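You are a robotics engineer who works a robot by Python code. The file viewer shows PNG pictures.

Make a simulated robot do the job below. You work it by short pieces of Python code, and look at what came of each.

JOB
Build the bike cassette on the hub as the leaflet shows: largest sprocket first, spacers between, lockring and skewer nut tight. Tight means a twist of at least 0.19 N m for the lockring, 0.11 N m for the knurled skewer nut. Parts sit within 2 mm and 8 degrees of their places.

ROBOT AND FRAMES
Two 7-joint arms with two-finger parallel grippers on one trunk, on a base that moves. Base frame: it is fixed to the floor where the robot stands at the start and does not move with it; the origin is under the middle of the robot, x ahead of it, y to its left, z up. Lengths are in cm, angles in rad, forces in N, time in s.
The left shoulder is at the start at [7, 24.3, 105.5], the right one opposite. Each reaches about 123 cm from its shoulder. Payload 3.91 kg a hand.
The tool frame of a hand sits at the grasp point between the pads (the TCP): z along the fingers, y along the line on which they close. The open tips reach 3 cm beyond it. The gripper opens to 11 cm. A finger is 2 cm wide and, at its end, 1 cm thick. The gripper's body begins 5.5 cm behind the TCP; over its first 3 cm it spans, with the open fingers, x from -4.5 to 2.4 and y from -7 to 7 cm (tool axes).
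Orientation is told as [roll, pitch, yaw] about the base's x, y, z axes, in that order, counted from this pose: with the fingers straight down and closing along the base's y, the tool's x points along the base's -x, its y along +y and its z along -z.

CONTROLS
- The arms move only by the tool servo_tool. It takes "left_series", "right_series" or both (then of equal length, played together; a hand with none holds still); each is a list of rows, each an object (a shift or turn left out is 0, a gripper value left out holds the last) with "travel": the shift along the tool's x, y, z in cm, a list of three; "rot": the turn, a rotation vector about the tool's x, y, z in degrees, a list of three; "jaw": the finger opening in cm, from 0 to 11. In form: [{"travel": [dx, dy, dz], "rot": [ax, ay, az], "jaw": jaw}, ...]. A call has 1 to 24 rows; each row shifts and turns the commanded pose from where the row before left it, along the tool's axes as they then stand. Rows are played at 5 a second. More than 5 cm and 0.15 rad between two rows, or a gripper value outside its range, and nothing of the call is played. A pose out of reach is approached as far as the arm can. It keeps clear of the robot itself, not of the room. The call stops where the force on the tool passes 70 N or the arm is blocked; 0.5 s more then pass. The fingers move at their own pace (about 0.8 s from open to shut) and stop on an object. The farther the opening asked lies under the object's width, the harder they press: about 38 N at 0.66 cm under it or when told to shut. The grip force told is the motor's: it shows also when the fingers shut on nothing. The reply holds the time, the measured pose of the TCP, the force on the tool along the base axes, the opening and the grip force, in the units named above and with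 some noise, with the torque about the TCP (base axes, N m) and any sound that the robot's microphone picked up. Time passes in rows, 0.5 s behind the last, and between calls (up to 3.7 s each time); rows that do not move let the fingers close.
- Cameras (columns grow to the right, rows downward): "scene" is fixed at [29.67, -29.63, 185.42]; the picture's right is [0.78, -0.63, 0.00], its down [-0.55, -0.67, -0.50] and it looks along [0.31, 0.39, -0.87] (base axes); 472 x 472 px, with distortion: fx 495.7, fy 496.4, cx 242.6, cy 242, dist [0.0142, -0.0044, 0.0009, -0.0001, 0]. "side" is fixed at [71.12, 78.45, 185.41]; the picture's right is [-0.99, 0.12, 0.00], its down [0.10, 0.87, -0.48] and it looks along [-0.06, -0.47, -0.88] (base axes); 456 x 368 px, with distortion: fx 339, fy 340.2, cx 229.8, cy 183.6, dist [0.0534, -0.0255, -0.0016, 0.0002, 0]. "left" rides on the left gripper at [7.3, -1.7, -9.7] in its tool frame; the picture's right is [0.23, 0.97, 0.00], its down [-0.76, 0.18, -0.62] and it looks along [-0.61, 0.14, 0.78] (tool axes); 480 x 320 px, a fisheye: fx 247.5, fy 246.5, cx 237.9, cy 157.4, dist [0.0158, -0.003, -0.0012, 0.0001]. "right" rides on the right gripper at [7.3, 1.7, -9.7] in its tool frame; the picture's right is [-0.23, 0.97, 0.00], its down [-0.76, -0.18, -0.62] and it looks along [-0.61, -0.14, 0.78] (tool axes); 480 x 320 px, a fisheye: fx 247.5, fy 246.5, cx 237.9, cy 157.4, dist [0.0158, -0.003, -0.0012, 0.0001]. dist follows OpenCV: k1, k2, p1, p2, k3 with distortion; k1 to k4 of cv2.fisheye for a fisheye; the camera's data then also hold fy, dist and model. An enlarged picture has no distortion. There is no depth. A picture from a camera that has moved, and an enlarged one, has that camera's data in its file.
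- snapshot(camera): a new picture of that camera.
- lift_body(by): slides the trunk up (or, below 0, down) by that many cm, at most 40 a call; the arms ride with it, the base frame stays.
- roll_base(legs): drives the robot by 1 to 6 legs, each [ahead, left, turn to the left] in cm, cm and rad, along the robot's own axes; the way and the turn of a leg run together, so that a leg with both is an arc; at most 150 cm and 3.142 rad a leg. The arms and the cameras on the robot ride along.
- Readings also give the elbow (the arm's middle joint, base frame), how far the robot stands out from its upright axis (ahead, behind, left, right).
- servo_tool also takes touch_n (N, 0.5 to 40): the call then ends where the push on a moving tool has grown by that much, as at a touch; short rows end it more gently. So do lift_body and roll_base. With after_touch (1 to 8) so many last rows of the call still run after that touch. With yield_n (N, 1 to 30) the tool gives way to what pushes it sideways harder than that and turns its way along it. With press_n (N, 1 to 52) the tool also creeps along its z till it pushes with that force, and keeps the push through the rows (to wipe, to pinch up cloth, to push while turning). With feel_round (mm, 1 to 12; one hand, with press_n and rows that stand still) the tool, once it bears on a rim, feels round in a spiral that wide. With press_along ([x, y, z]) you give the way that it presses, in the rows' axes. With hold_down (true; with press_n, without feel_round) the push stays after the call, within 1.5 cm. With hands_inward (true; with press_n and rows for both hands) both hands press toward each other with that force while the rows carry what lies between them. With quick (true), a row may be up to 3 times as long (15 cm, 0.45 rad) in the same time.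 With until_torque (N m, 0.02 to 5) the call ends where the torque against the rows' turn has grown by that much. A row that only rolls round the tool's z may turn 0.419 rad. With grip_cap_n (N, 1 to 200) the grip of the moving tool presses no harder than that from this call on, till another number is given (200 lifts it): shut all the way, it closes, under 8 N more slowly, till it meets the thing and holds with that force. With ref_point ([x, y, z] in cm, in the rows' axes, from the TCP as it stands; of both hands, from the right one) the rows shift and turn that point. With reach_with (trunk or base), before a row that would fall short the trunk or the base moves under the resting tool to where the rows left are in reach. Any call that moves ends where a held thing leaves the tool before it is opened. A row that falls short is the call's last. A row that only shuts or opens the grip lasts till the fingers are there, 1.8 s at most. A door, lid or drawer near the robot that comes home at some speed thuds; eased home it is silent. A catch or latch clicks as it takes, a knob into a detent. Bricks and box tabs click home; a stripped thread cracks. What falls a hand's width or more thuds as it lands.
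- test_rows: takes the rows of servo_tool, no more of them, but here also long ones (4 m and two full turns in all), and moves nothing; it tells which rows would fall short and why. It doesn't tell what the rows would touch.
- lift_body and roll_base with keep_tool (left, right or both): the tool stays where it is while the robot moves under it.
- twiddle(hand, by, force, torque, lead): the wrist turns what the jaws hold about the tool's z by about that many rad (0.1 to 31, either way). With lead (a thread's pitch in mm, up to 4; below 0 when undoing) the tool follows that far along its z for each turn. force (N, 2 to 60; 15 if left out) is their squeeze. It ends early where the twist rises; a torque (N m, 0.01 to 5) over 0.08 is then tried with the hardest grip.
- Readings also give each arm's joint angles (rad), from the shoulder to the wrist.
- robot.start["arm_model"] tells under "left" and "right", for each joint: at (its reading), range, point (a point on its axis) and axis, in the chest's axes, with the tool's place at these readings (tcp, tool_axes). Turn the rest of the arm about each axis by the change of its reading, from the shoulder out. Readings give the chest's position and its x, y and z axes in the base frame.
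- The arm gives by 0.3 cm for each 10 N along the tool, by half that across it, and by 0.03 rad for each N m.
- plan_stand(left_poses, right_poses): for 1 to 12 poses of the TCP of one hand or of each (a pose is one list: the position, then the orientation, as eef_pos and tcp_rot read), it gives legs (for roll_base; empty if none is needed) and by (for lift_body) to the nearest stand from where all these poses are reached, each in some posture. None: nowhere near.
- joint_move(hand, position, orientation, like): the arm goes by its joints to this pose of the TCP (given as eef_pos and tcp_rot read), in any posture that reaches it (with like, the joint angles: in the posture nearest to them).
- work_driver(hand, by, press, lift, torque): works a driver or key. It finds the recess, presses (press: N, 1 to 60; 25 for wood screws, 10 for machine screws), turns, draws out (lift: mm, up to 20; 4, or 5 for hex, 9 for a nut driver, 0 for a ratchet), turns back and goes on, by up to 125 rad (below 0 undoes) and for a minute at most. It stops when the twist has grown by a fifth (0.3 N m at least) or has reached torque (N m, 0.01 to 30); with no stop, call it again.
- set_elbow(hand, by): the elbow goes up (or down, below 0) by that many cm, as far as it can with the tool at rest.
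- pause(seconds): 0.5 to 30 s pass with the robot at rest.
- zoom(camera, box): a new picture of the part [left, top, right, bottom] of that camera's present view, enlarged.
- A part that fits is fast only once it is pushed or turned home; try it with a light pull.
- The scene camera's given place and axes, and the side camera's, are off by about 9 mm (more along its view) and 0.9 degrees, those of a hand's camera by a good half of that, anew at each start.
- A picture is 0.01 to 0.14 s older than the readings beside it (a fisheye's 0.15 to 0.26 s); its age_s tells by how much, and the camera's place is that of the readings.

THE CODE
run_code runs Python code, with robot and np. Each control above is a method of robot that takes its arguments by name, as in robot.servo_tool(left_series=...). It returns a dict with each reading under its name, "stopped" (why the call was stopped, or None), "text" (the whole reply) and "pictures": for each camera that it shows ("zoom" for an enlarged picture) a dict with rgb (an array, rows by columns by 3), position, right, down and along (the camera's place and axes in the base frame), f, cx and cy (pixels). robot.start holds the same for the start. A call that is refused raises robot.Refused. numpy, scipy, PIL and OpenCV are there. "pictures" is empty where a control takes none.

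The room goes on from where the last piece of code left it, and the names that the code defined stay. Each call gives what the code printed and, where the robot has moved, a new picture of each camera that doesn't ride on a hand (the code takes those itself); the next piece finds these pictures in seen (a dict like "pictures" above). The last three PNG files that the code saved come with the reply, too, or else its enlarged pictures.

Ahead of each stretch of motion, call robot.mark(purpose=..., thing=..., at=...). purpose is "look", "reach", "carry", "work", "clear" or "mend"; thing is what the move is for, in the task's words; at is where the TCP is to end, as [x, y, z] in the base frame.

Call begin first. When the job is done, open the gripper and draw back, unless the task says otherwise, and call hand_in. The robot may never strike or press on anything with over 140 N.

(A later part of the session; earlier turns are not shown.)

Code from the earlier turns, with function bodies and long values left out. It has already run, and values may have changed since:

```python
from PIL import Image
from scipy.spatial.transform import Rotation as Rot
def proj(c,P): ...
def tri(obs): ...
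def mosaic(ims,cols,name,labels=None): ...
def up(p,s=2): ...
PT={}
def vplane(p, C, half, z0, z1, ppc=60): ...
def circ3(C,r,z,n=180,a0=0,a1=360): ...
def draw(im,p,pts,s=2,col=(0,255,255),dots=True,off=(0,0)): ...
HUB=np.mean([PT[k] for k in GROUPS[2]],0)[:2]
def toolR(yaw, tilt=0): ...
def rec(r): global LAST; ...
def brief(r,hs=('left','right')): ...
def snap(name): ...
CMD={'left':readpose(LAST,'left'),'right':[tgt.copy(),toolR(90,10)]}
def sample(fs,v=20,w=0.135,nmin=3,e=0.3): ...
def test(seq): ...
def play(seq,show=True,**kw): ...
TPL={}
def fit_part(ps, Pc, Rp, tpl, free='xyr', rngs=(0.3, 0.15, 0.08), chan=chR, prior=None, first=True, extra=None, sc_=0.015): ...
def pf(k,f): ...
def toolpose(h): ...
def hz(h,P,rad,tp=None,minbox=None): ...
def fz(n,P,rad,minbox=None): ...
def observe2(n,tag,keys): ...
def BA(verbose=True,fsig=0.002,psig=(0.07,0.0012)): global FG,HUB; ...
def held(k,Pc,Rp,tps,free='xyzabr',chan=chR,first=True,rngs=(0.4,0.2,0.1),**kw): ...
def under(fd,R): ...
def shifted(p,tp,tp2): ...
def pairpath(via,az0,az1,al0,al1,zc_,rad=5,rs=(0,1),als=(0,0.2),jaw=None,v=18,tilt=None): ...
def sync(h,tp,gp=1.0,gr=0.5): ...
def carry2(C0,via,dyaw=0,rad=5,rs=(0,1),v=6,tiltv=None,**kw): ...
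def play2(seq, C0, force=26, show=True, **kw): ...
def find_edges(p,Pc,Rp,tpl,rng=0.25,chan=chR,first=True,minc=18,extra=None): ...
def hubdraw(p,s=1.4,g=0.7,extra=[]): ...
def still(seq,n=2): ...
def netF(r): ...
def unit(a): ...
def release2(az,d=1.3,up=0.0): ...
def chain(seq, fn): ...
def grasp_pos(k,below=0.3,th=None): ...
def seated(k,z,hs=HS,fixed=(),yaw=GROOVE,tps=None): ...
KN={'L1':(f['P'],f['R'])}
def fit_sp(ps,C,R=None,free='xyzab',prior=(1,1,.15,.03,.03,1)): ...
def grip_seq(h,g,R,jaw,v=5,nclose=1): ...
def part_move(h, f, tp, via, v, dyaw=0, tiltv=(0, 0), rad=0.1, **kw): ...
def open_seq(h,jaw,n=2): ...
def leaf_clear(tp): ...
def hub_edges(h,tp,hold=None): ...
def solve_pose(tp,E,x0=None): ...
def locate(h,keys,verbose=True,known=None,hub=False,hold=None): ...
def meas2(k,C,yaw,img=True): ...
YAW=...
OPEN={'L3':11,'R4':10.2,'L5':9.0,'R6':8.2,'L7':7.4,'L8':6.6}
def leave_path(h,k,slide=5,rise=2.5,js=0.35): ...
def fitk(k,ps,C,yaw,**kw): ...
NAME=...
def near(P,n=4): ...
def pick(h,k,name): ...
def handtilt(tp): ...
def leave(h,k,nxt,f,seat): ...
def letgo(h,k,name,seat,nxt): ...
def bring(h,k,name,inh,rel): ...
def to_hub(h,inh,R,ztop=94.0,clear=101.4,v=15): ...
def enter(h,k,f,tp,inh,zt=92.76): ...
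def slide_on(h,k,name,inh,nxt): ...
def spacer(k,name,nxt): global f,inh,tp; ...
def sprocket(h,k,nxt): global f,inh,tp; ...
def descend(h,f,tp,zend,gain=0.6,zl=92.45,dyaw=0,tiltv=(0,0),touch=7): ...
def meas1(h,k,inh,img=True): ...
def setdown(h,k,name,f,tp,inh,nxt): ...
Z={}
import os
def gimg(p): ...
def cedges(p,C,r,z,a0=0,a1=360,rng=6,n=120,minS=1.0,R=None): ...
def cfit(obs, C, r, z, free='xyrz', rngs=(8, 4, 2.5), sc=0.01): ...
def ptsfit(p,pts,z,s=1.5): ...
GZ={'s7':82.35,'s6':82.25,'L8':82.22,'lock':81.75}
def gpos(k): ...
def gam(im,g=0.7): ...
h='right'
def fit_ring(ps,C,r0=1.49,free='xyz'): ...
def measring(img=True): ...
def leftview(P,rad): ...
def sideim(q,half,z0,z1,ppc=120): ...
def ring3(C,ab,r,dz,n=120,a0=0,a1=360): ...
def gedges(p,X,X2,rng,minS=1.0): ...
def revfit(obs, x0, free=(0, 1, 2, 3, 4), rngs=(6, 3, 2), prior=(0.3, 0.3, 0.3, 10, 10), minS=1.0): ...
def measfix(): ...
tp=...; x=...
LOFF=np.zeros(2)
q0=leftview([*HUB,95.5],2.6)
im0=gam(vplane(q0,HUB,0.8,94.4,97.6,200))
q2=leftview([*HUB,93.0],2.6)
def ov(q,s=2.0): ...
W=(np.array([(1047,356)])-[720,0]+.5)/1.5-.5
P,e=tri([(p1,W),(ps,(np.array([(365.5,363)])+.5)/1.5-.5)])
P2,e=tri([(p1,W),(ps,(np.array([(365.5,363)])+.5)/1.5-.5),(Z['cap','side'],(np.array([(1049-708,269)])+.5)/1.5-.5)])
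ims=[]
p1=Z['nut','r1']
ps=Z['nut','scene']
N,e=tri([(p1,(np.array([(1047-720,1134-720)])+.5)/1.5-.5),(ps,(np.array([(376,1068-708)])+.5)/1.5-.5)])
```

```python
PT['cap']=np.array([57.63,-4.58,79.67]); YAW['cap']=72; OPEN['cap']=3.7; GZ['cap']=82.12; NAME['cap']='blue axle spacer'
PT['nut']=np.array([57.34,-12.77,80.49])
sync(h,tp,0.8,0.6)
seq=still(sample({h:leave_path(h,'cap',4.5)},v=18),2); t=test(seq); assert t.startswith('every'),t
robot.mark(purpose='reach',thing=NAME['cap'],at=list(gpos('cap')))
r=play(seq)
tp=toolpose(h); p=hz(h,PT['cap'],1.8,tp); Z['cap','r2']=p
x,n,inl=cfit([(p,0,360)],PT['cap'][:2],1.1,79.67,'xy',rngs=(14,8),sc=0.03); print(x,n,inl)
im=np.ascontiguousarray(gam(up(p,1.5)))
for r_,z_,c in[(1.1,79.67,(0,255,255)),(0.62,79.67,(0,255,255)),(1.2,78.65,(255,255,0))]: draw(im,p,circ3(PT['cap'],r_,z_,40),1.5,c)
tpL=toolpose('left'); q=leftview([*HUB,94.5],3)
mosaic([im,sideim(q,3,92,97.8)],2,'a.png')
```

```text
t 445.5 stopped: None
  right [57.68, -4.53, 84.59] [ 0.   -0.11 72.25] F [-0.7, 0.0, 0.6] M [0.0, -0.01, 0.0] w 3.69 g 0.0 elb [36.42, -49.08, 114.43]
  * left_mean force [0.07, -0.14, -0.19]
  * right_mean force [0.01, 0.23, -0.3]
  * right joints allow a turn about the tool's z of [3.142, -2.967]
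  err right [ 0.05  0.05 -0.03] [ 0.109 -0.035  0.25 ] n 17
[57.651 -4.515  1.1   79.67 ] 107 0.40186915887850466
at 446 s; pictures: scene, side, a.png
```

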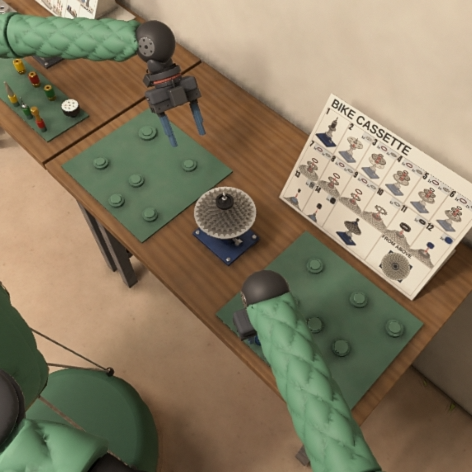

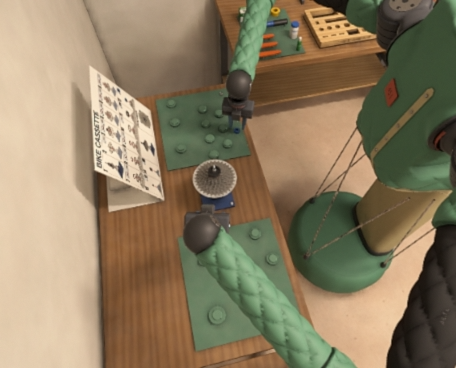

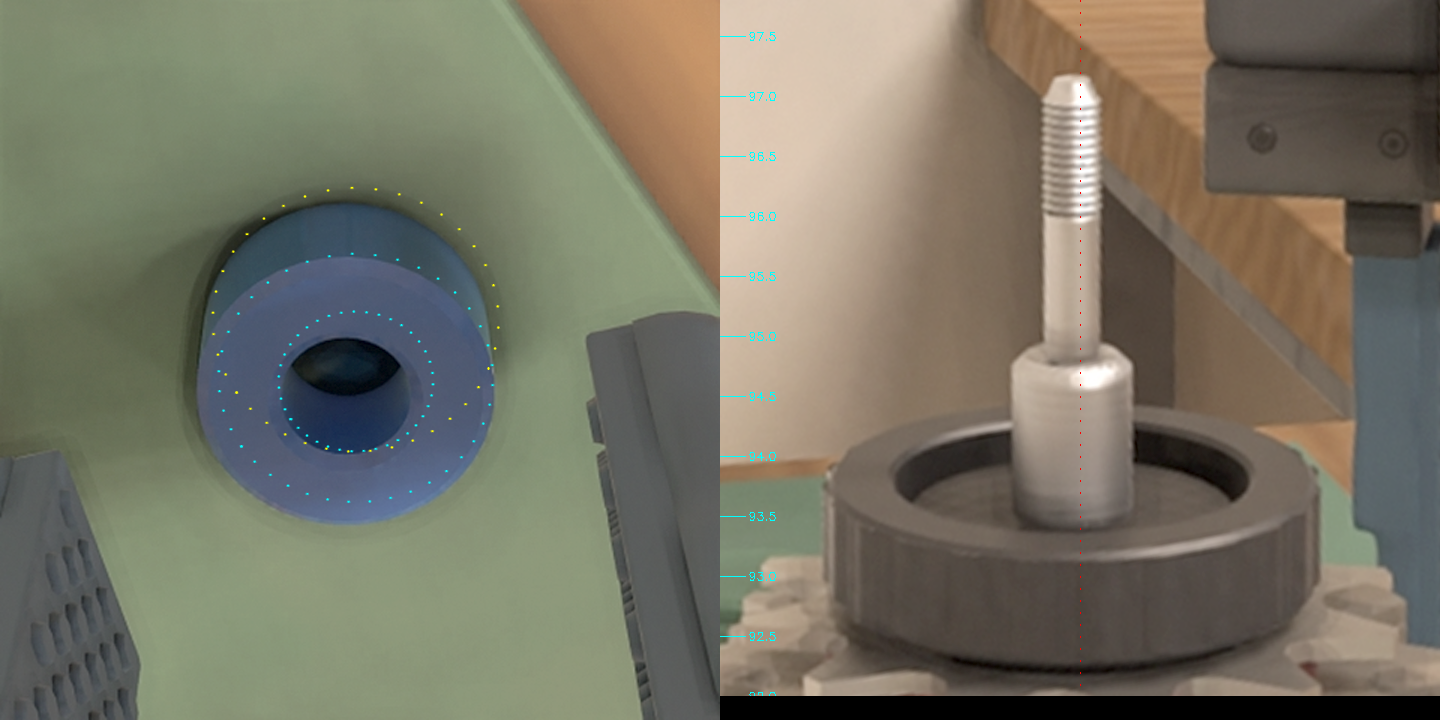

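```python
o=[(350,256),(260,282),(205,350),(199,410),(240,487),(345,524),(440,495),(492,410),(480,335),(425,275)]
b=[(348,338),(305,352),(283,390),(295,432),(348,454),(395,436),(410,395),(395,356)]
ob=[(345,202),(280,218),(235,255),(410,215),(455,248)]
bb=[(295,372),(320,390),(348,395),(378,388),(398,372)]
for z in(79.47,79.57,79.67): print(z,ptsfit(p,o,z)[0],ptsfit(p,b,z)[0])
for z in(78.6,78.7,78.8): print(z,ptsfit(p,ob,z)[0],ptsfit(p,bb,z)[0])
xo,n,inl=cfit([(p,0,360)],ptsfit(p,o,79.57)[0][:2],1.19,79.57,'xyr',rngs=(4,3,2)); print(xo,n,inl)
xb,n,inl=cfit([(p,0,360)],xo[:2],0.53,79.57,'xyr',rngs=(5,3,2)); print(xb,n,inl)
p1=Z['cap','r1']; ps=Z['cap','scene']
print(cfit([(p1,0,360)],PT['cap'][:2],1.19,79.57,'xyr',rngs=(3,2)),cfit([(p1,0,360)],PT['cap'][:2],0.53,79.57,'xyr',rngs=(3,2)),cfit([(ps,0,360)],PT['cap'][:2],1.19,79.57,'xyr',rngs=(2,1.5)),cfit([(ps,0,360)],PT['cap'][:2],0.53,79.57,'xyr',rngs=(2,1.5)))
print(tp[0],CMD[h][0])
```

```text
79.47 [57.817 -4.422  1.215] [57.814 -4.413  0.529]
79.57 [57.789 -4.468  1.207] [57.786 -4.458  0.525]
79.67 [57.761 -4.513  1.199] [57.758 -4.504  0.522]
78.6 [57.742 -4.508  1.178] [57.761 -4.508  0.553]
78.7 [57.716 -4.551  1.17 ] [57.735 -4.551  0.549]
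78.8 [57.69  -4.593  1.163] [57.709 -4.593  0.546]
[57.793 -4.471  1.207 79.57 ] 120 1.0
[57.793 -4.469  0.526 79.57 ] 120 1.0
(array([57.643, -4.499,  1.2  , 79.57 ]), 120, 1.0) (array([57.644, -4.497,  0.524, 79.57 ]), 120, 1.0) (array([57.652, -4.544,  1.19 , 79.57 ]), 120, 0.8333333333333334) (array([57.656, -4.549,  0.526, 79.57 ]), 120, 1.0)
[57.683 -4.567 84.564] [57.63 -4.58 84.62]
at 446 s; pictures: none, as the robot has not moved
```

```python
sync(h,tp,1,0.6); g=np.array([57.76,-4.51,82.2])
robot.mark(purpose='reach',thing=NAME['cap'],at=list(g))
r=play(grip_seq(h,g,toolR(72),1.85))
def fit_cap(p,C,tilt=False):
    x,n,inl=cfit([(p,0,360)],C[:2],0.525,C[2],'xy',rngs=(22,10,5),sc=0.03)
    x,n,inl,sd=revfit([(p,1.2,0,0,360),(p,0.525,0,0,360)],[x[0],x[1],C[2],0,0],free=(0,1,2,3,4) if tilt else (0,1,2),rngs=(6,3,2))
    return x,n,inl
tp=toolpose(h); C=tp[0]+tp[1]@[0,0,2.55]; p=hz(h,C,1.8,tp); x,n,inl=fit_cap(p,C,True); inh=tp[1].T@(x[:3]-tp[0]); print(x,n,inl,'in tool',inh)
im=np.ascontiguousarray(gam(up(p,1.5)))
for r_,dz in[(1.2,0),(0.525,0),(1.2,-0.85),(0.525,-0.85)]: draw(im,p,ring3(x[:3],x[3:],r_,dz,40),1.5)
Image.fromarray(im).save('a.png')
```

```text
t 447.8 stopped: None
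  right [57.71, -4.52, 82.17] [ 0.11 -0.23 72.02] F [-0.6, -0.3, -0.5] M [0.01, 0.01, 0.0] w 2.28 g 22.7 elb [36.64, -48.89, 113.11]
  * left_mean force [0.32, -0.15, 0.04]
  * right_mean force [0.15, 0.17, 0.43]
  * right joints allow a turn about the tool's z of [3.142, -2.967]
  err right [-0.05 -0.01 -0.03] [0.253 0.038 0.021] n 6
[57.737 -4.563 79.613 -0.257  0.167] 236 0.8686440677966102 in tool [ 0.116 -0.005  2.595]
at 448 s; pictures: scene, side, a.png
```

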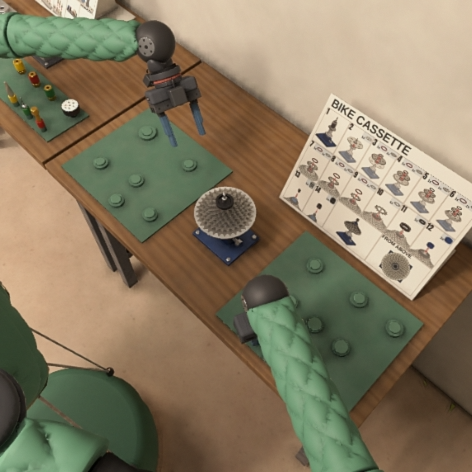

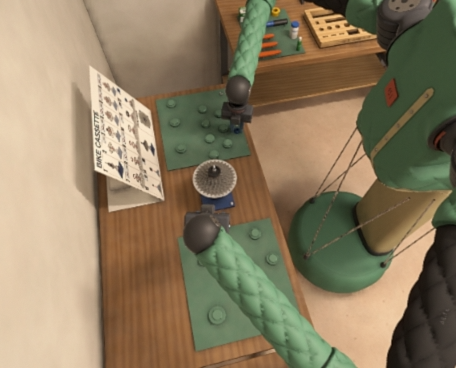

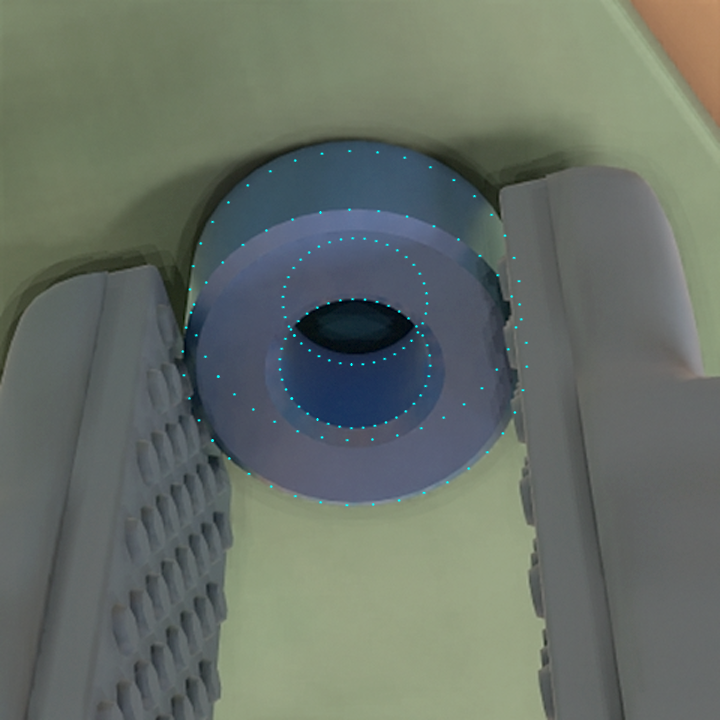

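```python
R=toolR(72); seq=to_hub(h,inh,R,98.55,clear=102.6); t=test(seq); assert t.startswith('every'),t
robot.mark(purpose='carry',thing=NAME['cap'],at=[*HUB,97.1])
r=play(seq)
def leftref():
    # set the left camera's offset from the axle / skewer tip
    global tpL,LOFF
    tpL=toolpose('left'); LOFF=np.zeros(2)
def meascap(z0=93,z1=99):
    tp=toolpose(h); C=tp[0]+tp[1]@inh
    tp=locate(h,['disc','L8'],hub=True,hold=(C,1.3)); C=tp[0]+tp[1]@inh
    p=hz(h,C,1.8,tp); x,n,inl=fit_cap(p,C,True); print('cap',x,'off',x[:2]-HUB,n,inl,'in tool',tp[1].T@(x[:3]-tp[0]),'handtilt',handtilt(tp),'| by inh',C[:2]-HUB,C[2])
    q=leftview([*HUB,(z0+z1)/2],3)
    mosaic([hubdraw(p,1.5,extra=[ring3(x[:3],x[3:],1.2,0,60),ring3(x[:3],x[3:],.525,0,30)]),sideim(q,3,z0,z1)],2,'a.png')
    return x,tp
x,tp=meascap()
```

```text
t 452.5 stopped: None
  right [68.92, 21.65, 101.33] [ 0.11 -0.23 72.02] F [0.5, 0.4, -0.6] M [-0.03, 0.0, 0.01] w 2.28 g 22.5 elb [58.63, -27.95, 118.6]
  * left_mean force [0.08, -0.08, -0.24]
  * right_mean force [0.05, -0.21, -0.23]
  * right joints allow a turn about the tool's z of [2.793, -3.142]
  err right [ 0.041 -0.125  0.185] [0.253 0.038 0.021] n 20
locate right ['disc', 'L8'] hub 45 inl 0.62 shift [ 0.011 -0.005  0.004] corr [-0.038  0.225 -0.027] | vs CMD [-0.031  0.077  0.135] [0.295 0.118 0.066]
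cap [68.809 21.75  98.697 -0.03   0.375] off [-0.039  0.087] 236 0.8813559322033898 in tool [ 0.12  -0.004  2.583] handtilt [0.295 0.119] | by inh [-0.036  0.091] 98.68465854351841
at 453 s; pictures: scene, side, a.png
```

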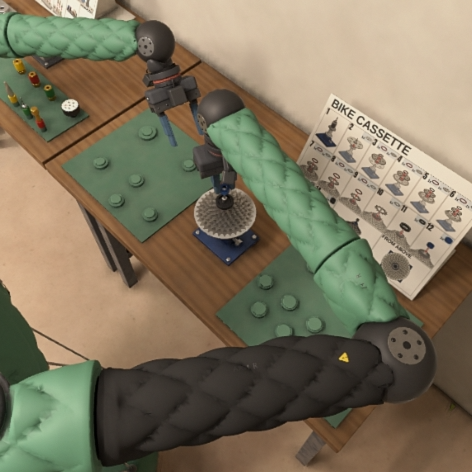

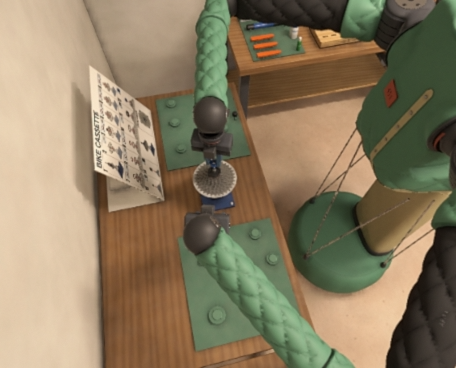

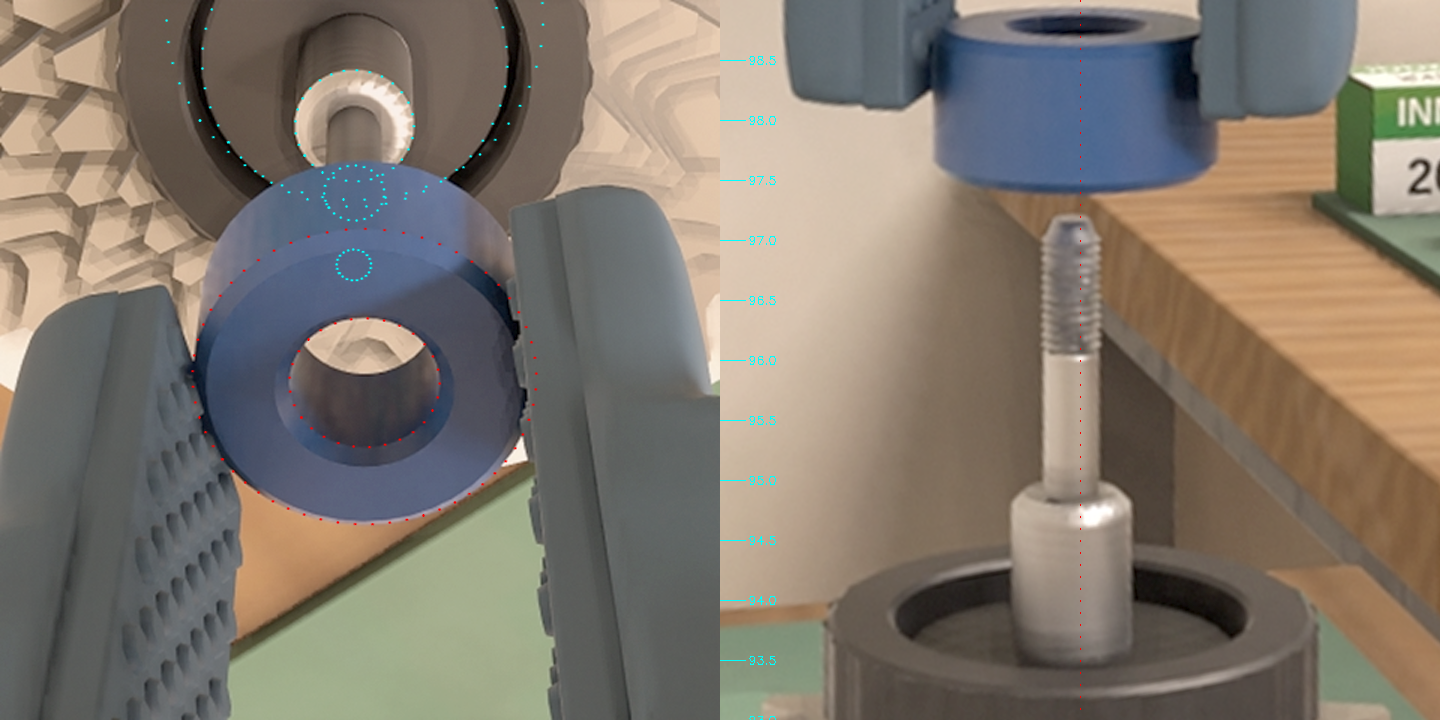

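```python
inh=np.array([0.118,-0.004,2.59]); f={'P':x[:3]}; c=x[:2]+0.8*(HUB-x[:2])
r=play(still(part_move(h,f,tp,[[*c,98.2],[*c,96.15]],2.5,tiltv=-0.6*handtilt(tp)),2))
x,tp=meascap(92.5,98.5)
```

```text
t 454.4 stopped: None
  right [68.95, 21.61, 98.66] [-0.29  0.23 71.96] F [-0.4, -0.2, -0.3] M [0.05, 0.01, -0.03] w 2.28 g 22.1 elb [58.45, -27.39, 117.47]
  * left_mean force [-0.07, 0.22, -0.08]
  * right_mean force [-0.24, 0.18, 0.06]
  * right joints allow a turn about the tool's z of [2.793, -3.142]
  err right [ 0.075 -0.181 -0.073] [-0.13  -0.13  -0.036] n 9
locate right ['disc', 'L8'] hub 20 inl 0.85 shift [ 0.018 -0.012 -0.   ] corr [-0.056  0.058  0.011] | vs CMD [ 0.02  -0.123 -0.068] [-0.052 -0.119  0.05 ]
cap [68.869 21.54  96.085 -0.953 -0.041] off [ 0.021 -0.124] 238 0.8445378151260504 in tool [ 0.123 -0.003  2.581] handtilt [-0.228 -0.19 ] | by inh [ 0.023 -0.119] 96.07540814983344
at 454 s; pictures: scene, side, a.png
```

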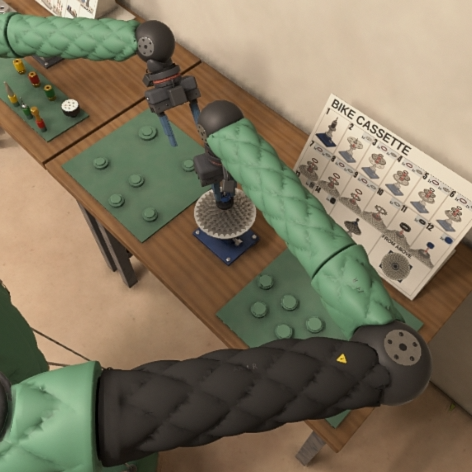

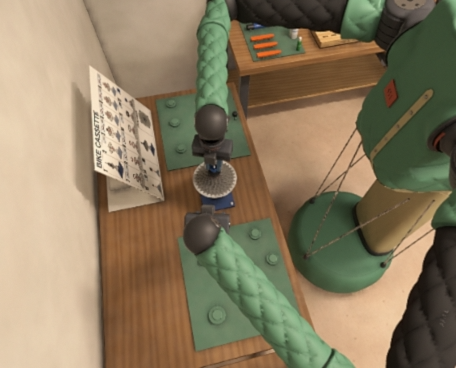

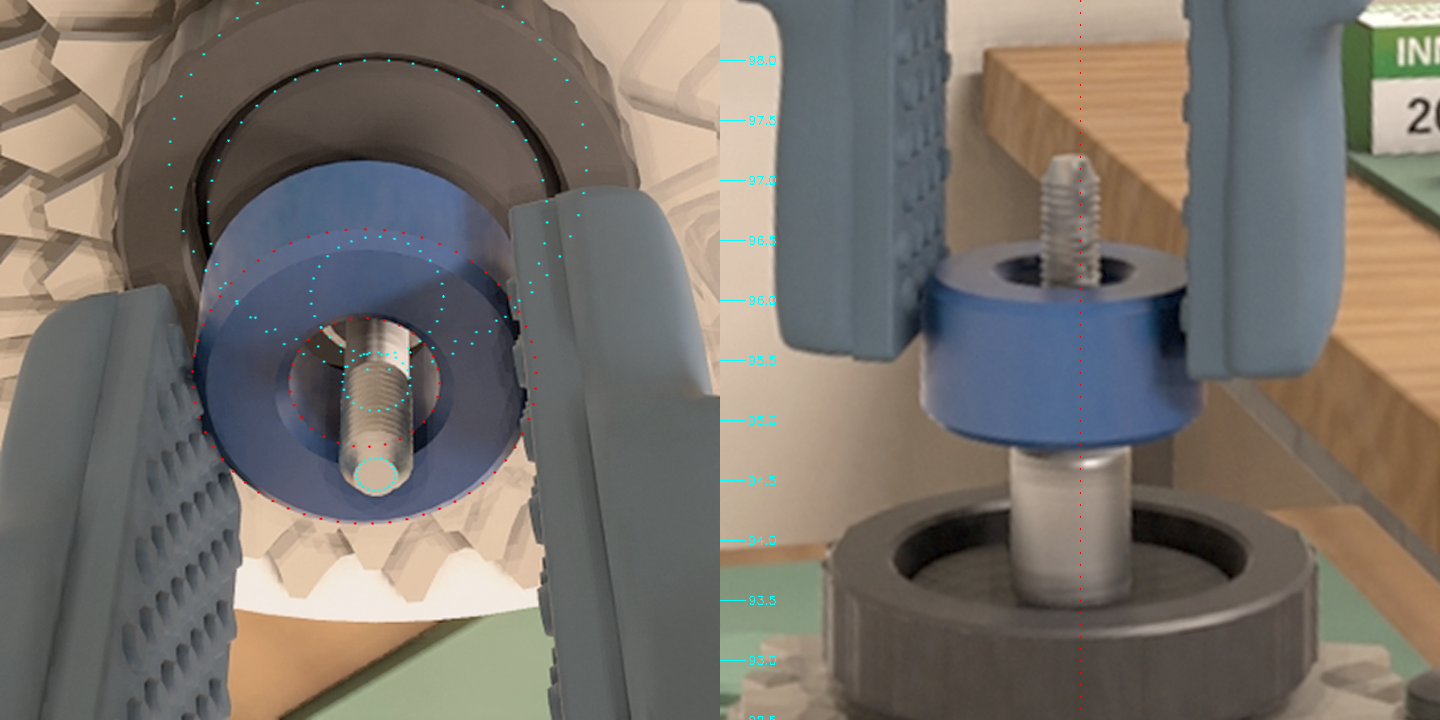

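```python
sync(h,tp,1,0); p,R=CMD[h]; C=x[:3]; d=np.array([-0.035,0.075,0]); Q=Rot.from_rotvec(np.radians([0.12,0.1,0])).as_matrix()
zs=[96.05,95.97,95.85,95.7,95.55,95.35,95.1,94.85,94.7,94.58,94.5]
robot.mark(purpose='carry',thing=NAME['cap'],at=[*HUB,97.15])
r=play({h:[(np.array([*(C+d)[:2],z])+Q@(p-C),Q@R,None) for z in zs]},touch_n=8)
x,tp=meascap(92.5,98.5)
```

```text
t 456.9 stopped: None
  right [68.94, 21.68, 97.3] [ 0.   -0.06 72.14] F [0.7, 1.2, 6.3] M [0.05, 0.01, -0.05] w 2.28 g 21.8 elb [58.23, -27.86, 116.53]
  * right joints allow a turn about the tool's z of [2.967, -3.142]
  err right [ 0.076 -0.058  0.22 ] [ 0.112 -0.046  0.135] n 11
locate right ['disc'] hub 32 inl 0.50 shift [ 0.023 -0.012  0.004] corr [-0.107  0.046  0.04 ] | vs CMD [-0.017  0.032  0.262] [ 0.188 -0.009  0.162]
cap [68.81  21.633 94.743  3.086  3.441] off [-0.038 -0.03 ] 234 0.6538461538461539 in tool [ 0.147 -0.009  2.599] handtilt [0.131 0.02 ] | by inh [-0.034 -0.001] 94.75166817054198
at 457 s; pictures: scene, side, a.png
```

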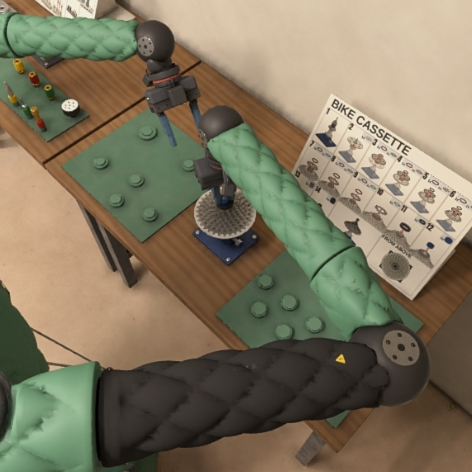

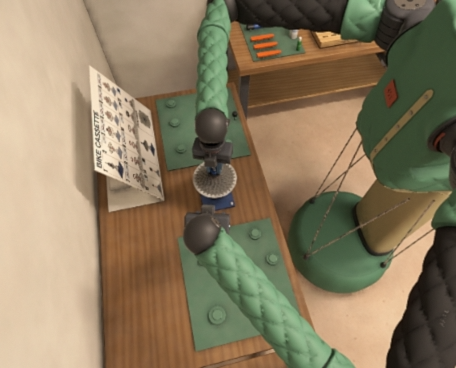

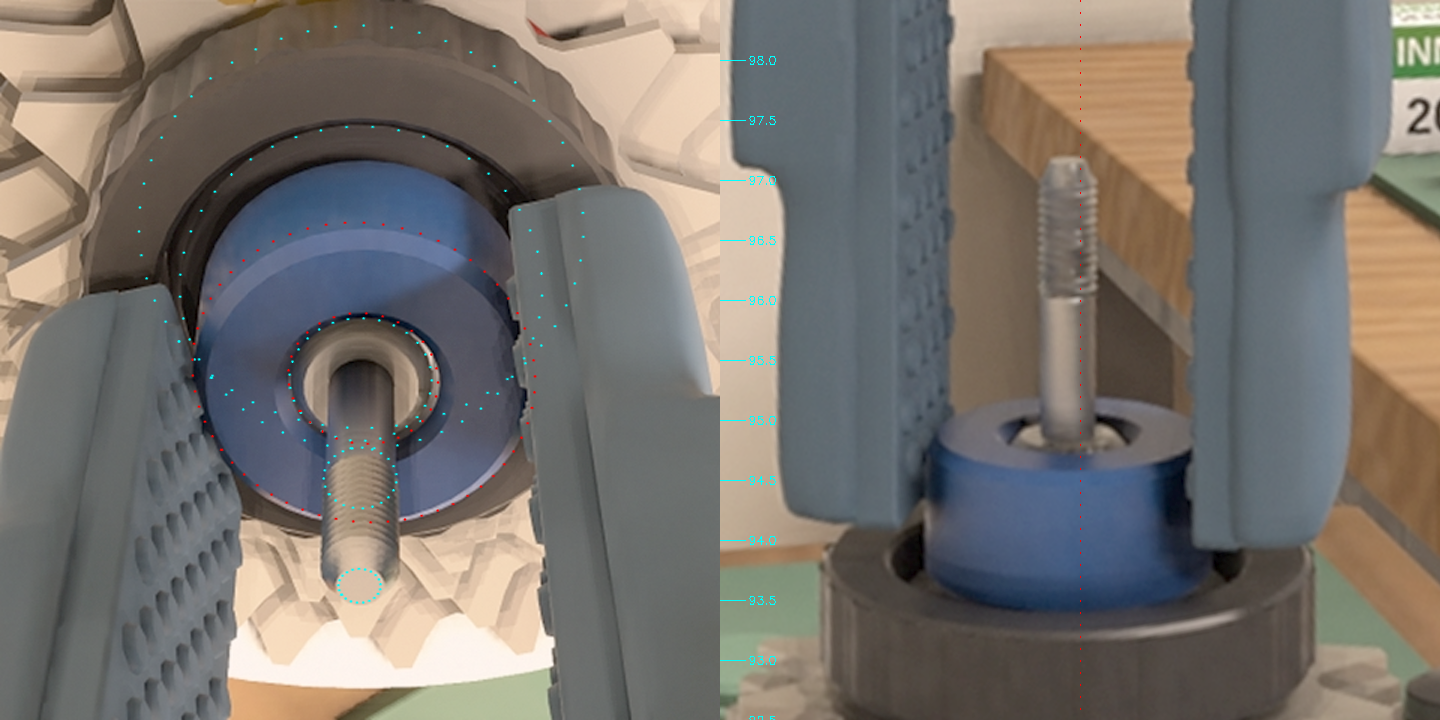

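```python
robot.mark(purpose='work',thing=NAME['cap'],at=[*HUB,97.15])
p,R=CMD[h]
r=play({h:[(p,R,None)]*7},press_n=15); print(r['text'][-400:])
x,tp=meascap(92.5,98.5)
```

```text
t 458.6 stopped: None
  right [68.86, 21.73, 97.01] [-0.17 -0.17 71.96] F [0.7, -1.0, 12.8] M [0.01, -0.04, -0.02] w 2.29 g 22.6 elb [58.39, -27.65, 116.77]
  * left_mean force [-0.01, 0.1, -0.16]
  * right_mean force [1.36, 0.02, 11.73]
  * right joints allow a turn about the tool's z of [2.967, -3.142]
  * heard snap
  err right [-0.004 -0.008 -0.07 ] [ 0.167 -0.245 -0.037] n 7
0.562, -1.539, 2.016, 1.422, -1.578, 0.197]
right_elbow: [58.39, -27.65, 116.77]
right joints allow a turn about the tool's z of: [2.967, -3.142]
trunk travel left (down, up): [-68.2, 25.8]
robot x, y, heading: [3.94, 22.08, 0.0]
stands out: [76.3, 27.0, 76.3, 57.3]
chest position: [5.22, 22.4, 123.43]
chest axes: [[1.0, 0.0021, -0.0087], [-0.0021, 1.0, -0.0017], [0.0087, 0.0017, 1.0]]
heard: snap
locate right ['disc', 'L8'] hub 42 inl 0.50 shift [ 0.025 -0.008  0.007] corr [-0.025  0.033  0.177] | vs CMD [-0.005  0.014  0.024] [ 0.148 -0.144  0.   ]
cap [68.837 21.649 94.651  0.19  -0.017] off [-0.011 -0.015] 237 0.8818565400843882 in tool [ 0.11  -0.007  2.453] handtilt [ 0.091 -0.115] | by inh [-0.016 -0.021] 94.51439651584012
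at 459 s; pictures: scene, side, a.png
```

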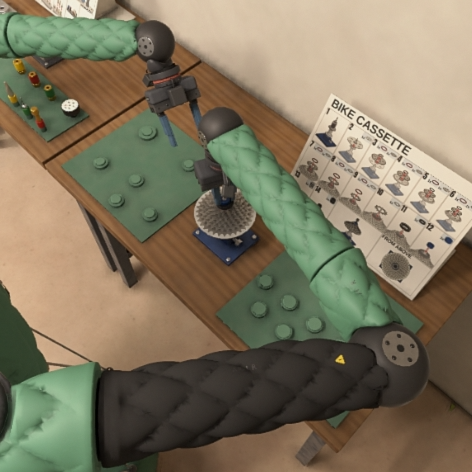

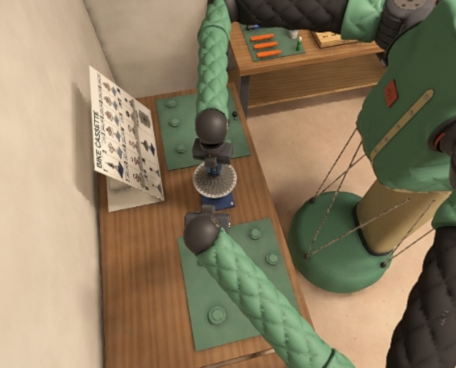

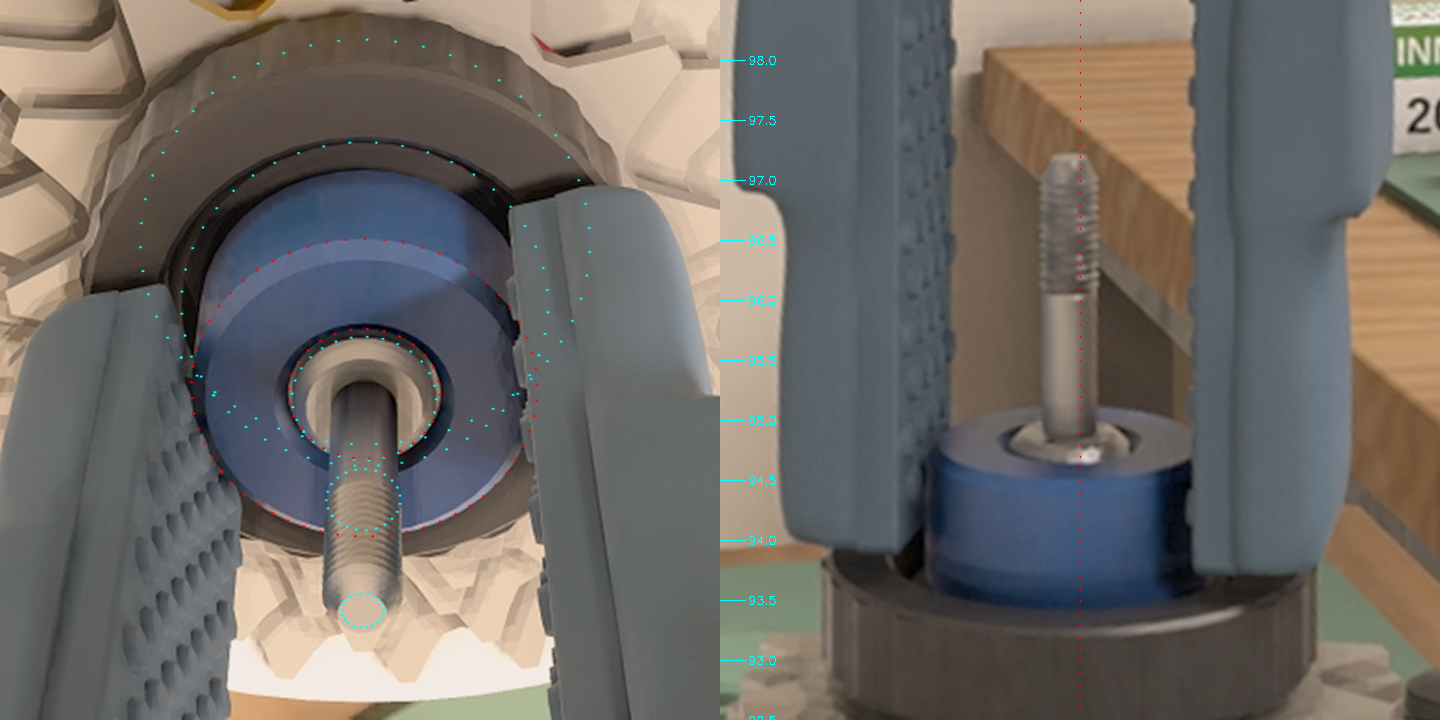

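```python
r=rec(robot.pause(seconds=0.5)); brief(r,('right',)); Fz=r['right_mean force'][2]
z_cap0=x[2]
up_=0.03*(Fz+3.5); print('lift',up_)
sync(h,tp,1,0); p,R=CMD[h]
robot.mark(purpose='work',thing=NAME['cap'],at=list(p+[0,0,up_]))
r=play({h:[(p+[0,0,up_*u],R,None) for u in(0.4,0.8,1,1,1,1)]})
x,tp=meascap(92.5,98.5); print('cap moved by',x[2]-z_cap0)
```

```text
t 459.1 stopped: None
  right [68.87, 21.73, 96.99] [-0.17 -0.17 71.96] F [1.7, -1.4, 13.4] M [-0.03, -0.01, -0.02] w 2.28 g 22.0 elb [58.39, -27.65, 116.77]
  * left_mean force [-0.17, -0.1, 0.12]
  * right_mean force [1.22, -0.4, 12.54]
lift 0.48119999999999996
t 460.4 stopped: None
  right [68.87, 21.74, 96.99] [-0.17  0.11 72.02] F [-0.2, -3.4, 0.4] M [-0.05, -0.07, -0.02] w 2.28 g 22.4 elb [58.57, -27.33, 116.4]
  * left_mean force [-0.32, 0.17, 0.0]
  * right_mean force [-0.18, -2.64, 0.72]
  * right joints allow a turn about the tool's z of [2.967, -3.142]
  err right [ 0.011 -0.012 -0.596] [-0.105 -0.157  0.021] n 6
locate right ['disc'] hub 41 inl 0.51 shift [ 0.031 -0.008  0.011] corr [-0.057  0.     0.056] | vs CMD [ 0.004  0.015 -0.578] [-0.034 -0.073  0.031]
cap [68.93  21.783 94.483 -1.501  2.074] off [0.083 0.12 ] 211 0.6729857819905213 in tool [-0.039 -0.055  2.525] handtilt [-0.091 -0.044] | by inh [-0.015 -0.014] 94.41811678608069
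cap moved by -0.16787307403218676
at 460 s; pictures: scene, side, a.png
```

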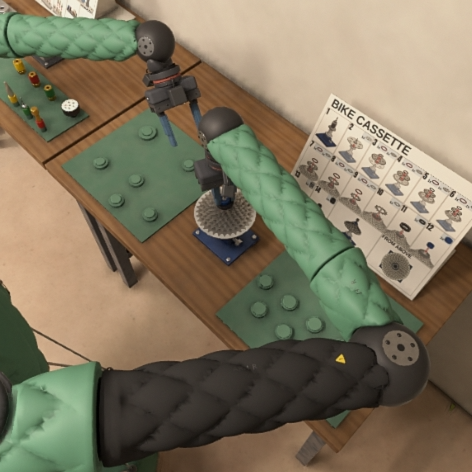

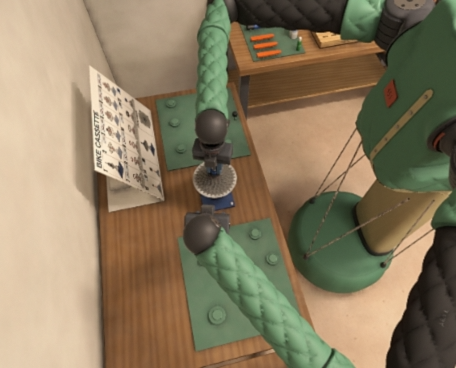

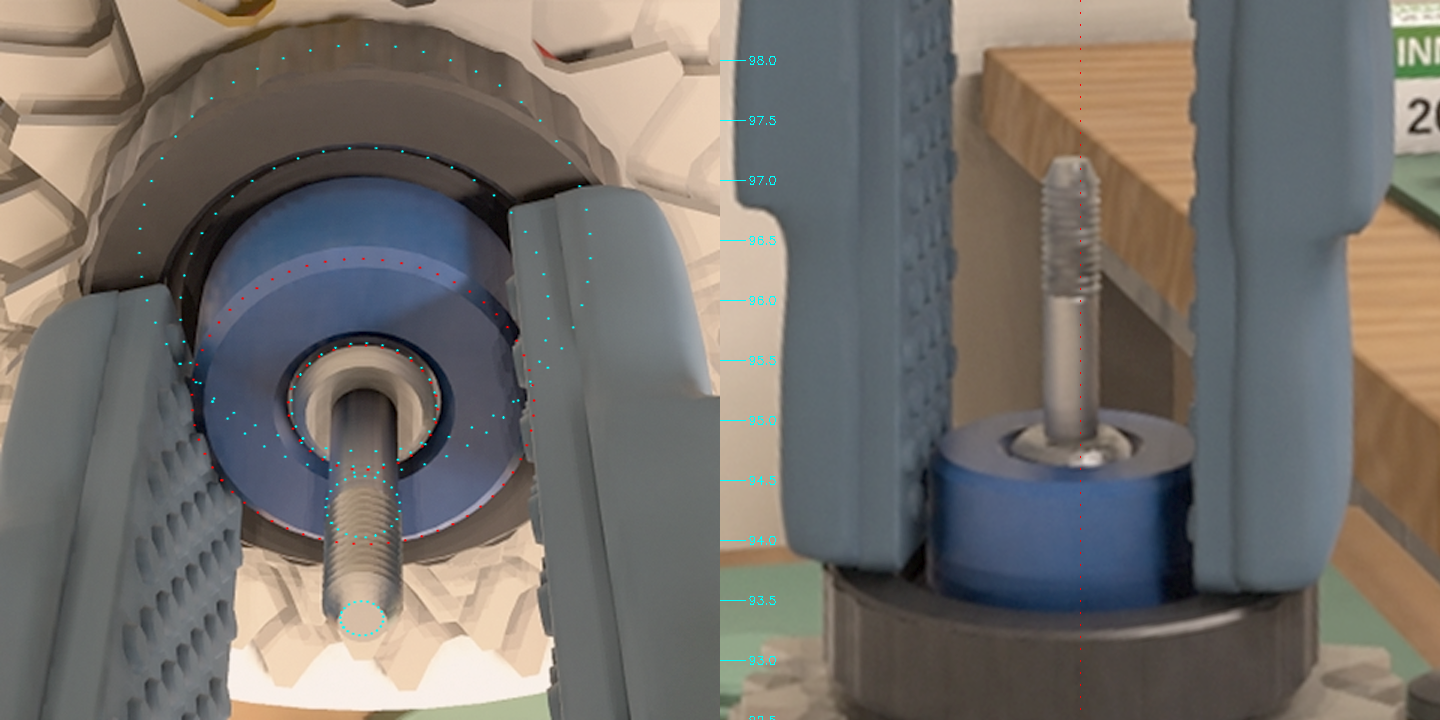

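```python
p,R=CMD[h]
r=play({h:[(p+[0,0.0,0.16*u],R,None) for u in(0.5,1,1,1)]})
q=leftview([*HUB,95.5],3); Image.fromarray(sideim(q,3,92.5,98.5)).save('a.png')
```

```text
t 461.3 stopped: None
  right [68.87, 21.74, 96.99] [-0.17  0.11 72.02] F [0.5, -2.0, -1.8] M [-0.04, -0.05, -0.05] w 2.28 g 21.5 elb [58.57, -27.33, 116.4]
  * left_mean force [0.19, -0.42, 0.46]
  * right_mean force [0.88, -2.71, -1.94]
  * right joints allow a turn about the tool's z of [2.967, -3.142]
  err right [ 0.011 -0.012 -0.756] [-0.105 -0.157  0.021] n 4
at 461 s; pictures: scene, side, a.png
```

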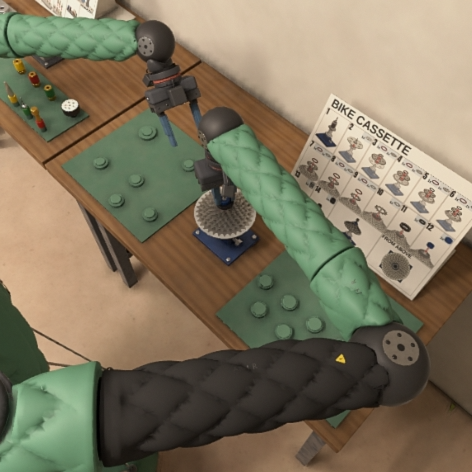

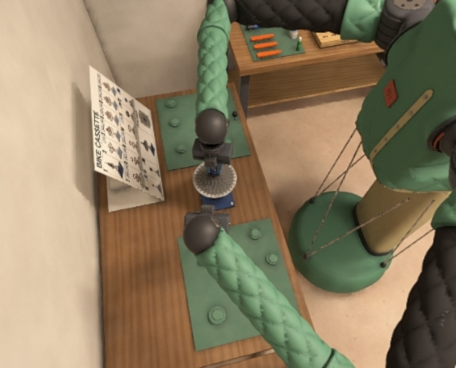

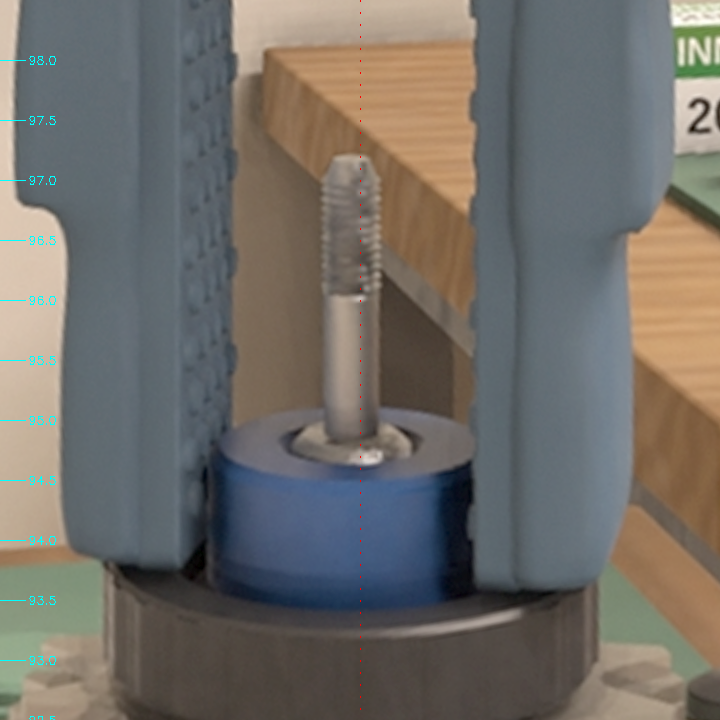

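```python
p1=Z['spring','r2']; ps=fz('scene',[61.6,-24.3,79.2],2); pd=fz('side',[61.6,-24.3,79.2],2)
top=np.array([(1050,352),(1010,366),(980,398),(969,435),(980,472),(1015,492),(1060,478),(1092,446),(1105,400),(1088,364)])-[720,0]
for z in(79.6,79.8,80.0): print(z,ptsfit(p1,top,z)[0])
ims=[]
for p,s in((ps,6),(pd,8)):
    im=np.ascontiguousarray(gam(up(p,s))); u,v=(proj(p,[[61.6,-24.5,79.3]])[0]*s).astype(int); print(u-250,v-250); ims.append(im[max(0,v-250):v+250,max(0,u-250):u+250])
mosaic(ims,2,'a.png')
raw=snap('scene'); 
z1=robot.zoom(camera='scene',box=[283,178,362,257])['pictures']['zoom']; z2=robot.zoom(camera='scene',box=[370,205,449,284])['pictures']['zoom']
mosaic([up(z1,1.5),up(z2,1.5)],2,'b.png')
```

```text
79.6 [ 61.744 -24.414   0.581]
79.8 [ 61.774 -24.493   0.573]
80.0 [ 61.803 -24.573   0.565]
1198 1185
1571 1216
at 461 s; pictures: a.png, b.png
```

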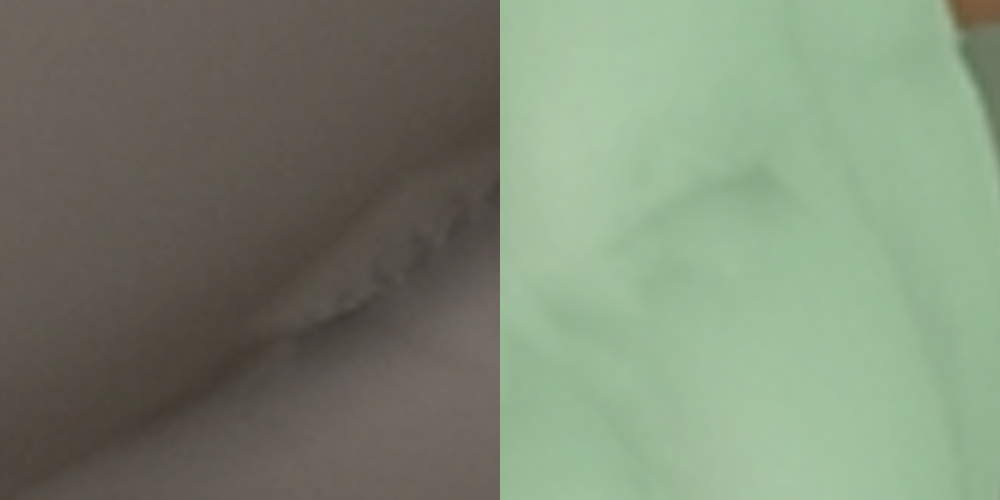

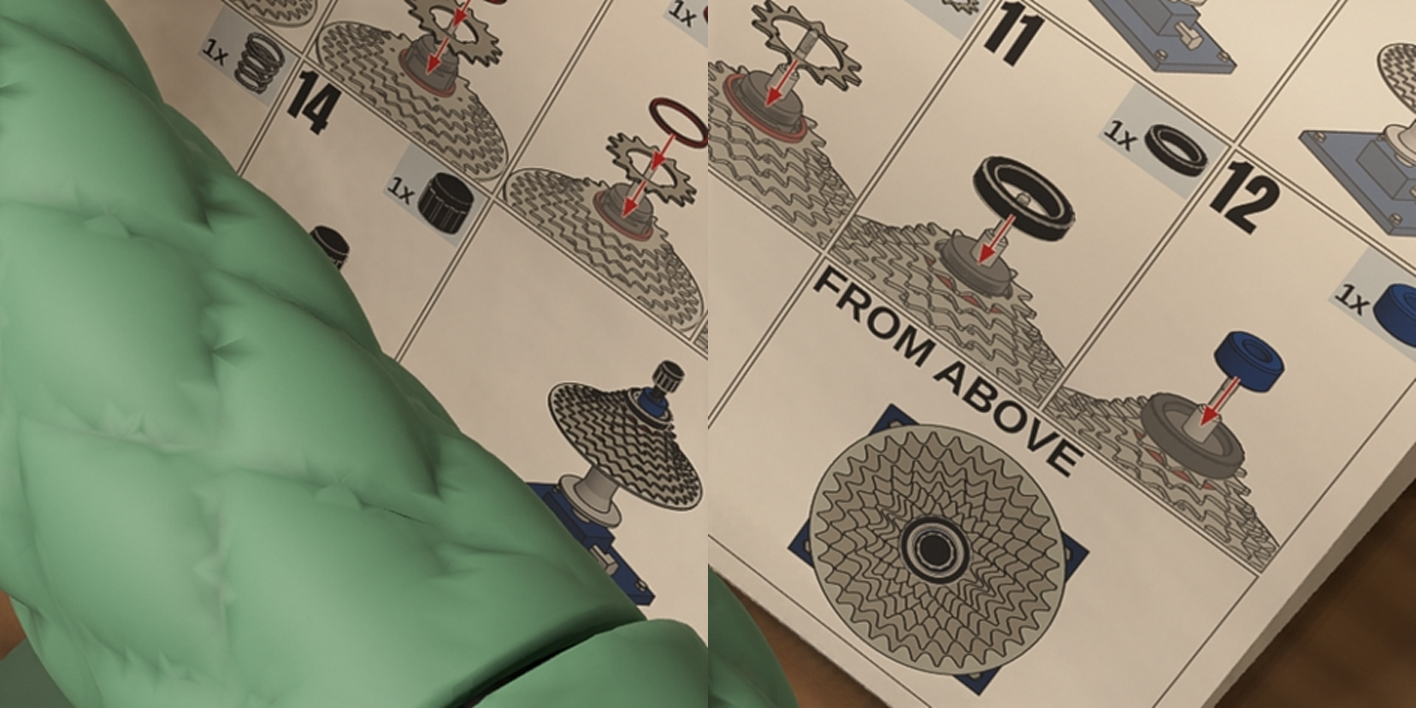

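```python
ps=Z['spring','scene']; pd=Z['lock','side']
c1=proj(p1,[[61.774,-24.493,79.8]])
S,e=tri([(p1,c1),(ps,(np.array([(366,352.5)])+.5)/1.5-.5)]); print(S,e)
S2,e=tri([(p1,c1),(ps,(np.array([(366,352.5)])+.5)/1.5-.5),(pd,(np.array([(1173.5-720,967-720)])+.5)/1.5-.5)]); print(S2,e)
ims=[]
for p,s in((p1,3),(ps,7),(pd,10)):
    im=np.ascontiguousarray(gam(up(p,s)))
    for r_,z_,c in[(0.57,S2[2],(0,255,255)),(0.4,78.65,(255,255,0))]: draw(im,p,circ3(S2,r_,z_,30),s,c)
    u,v=(proj(p,[[*S2[:2],79.3]])[0]*s).astype(int); ims.append(im[max(0,v-250):v+250,max(0,u-250):u+250])
mosaic(ims,3,'a.png')
```

```text
[ 61.719 -24.433  79.568] [0.03751897272276729, 0.0375189727227748]
[ 61.666 -24.475  79.744] [0.09869180255966611, 0.02447517535969899, 0.07732806034268373]
at 461 s; pictures: a.png
```

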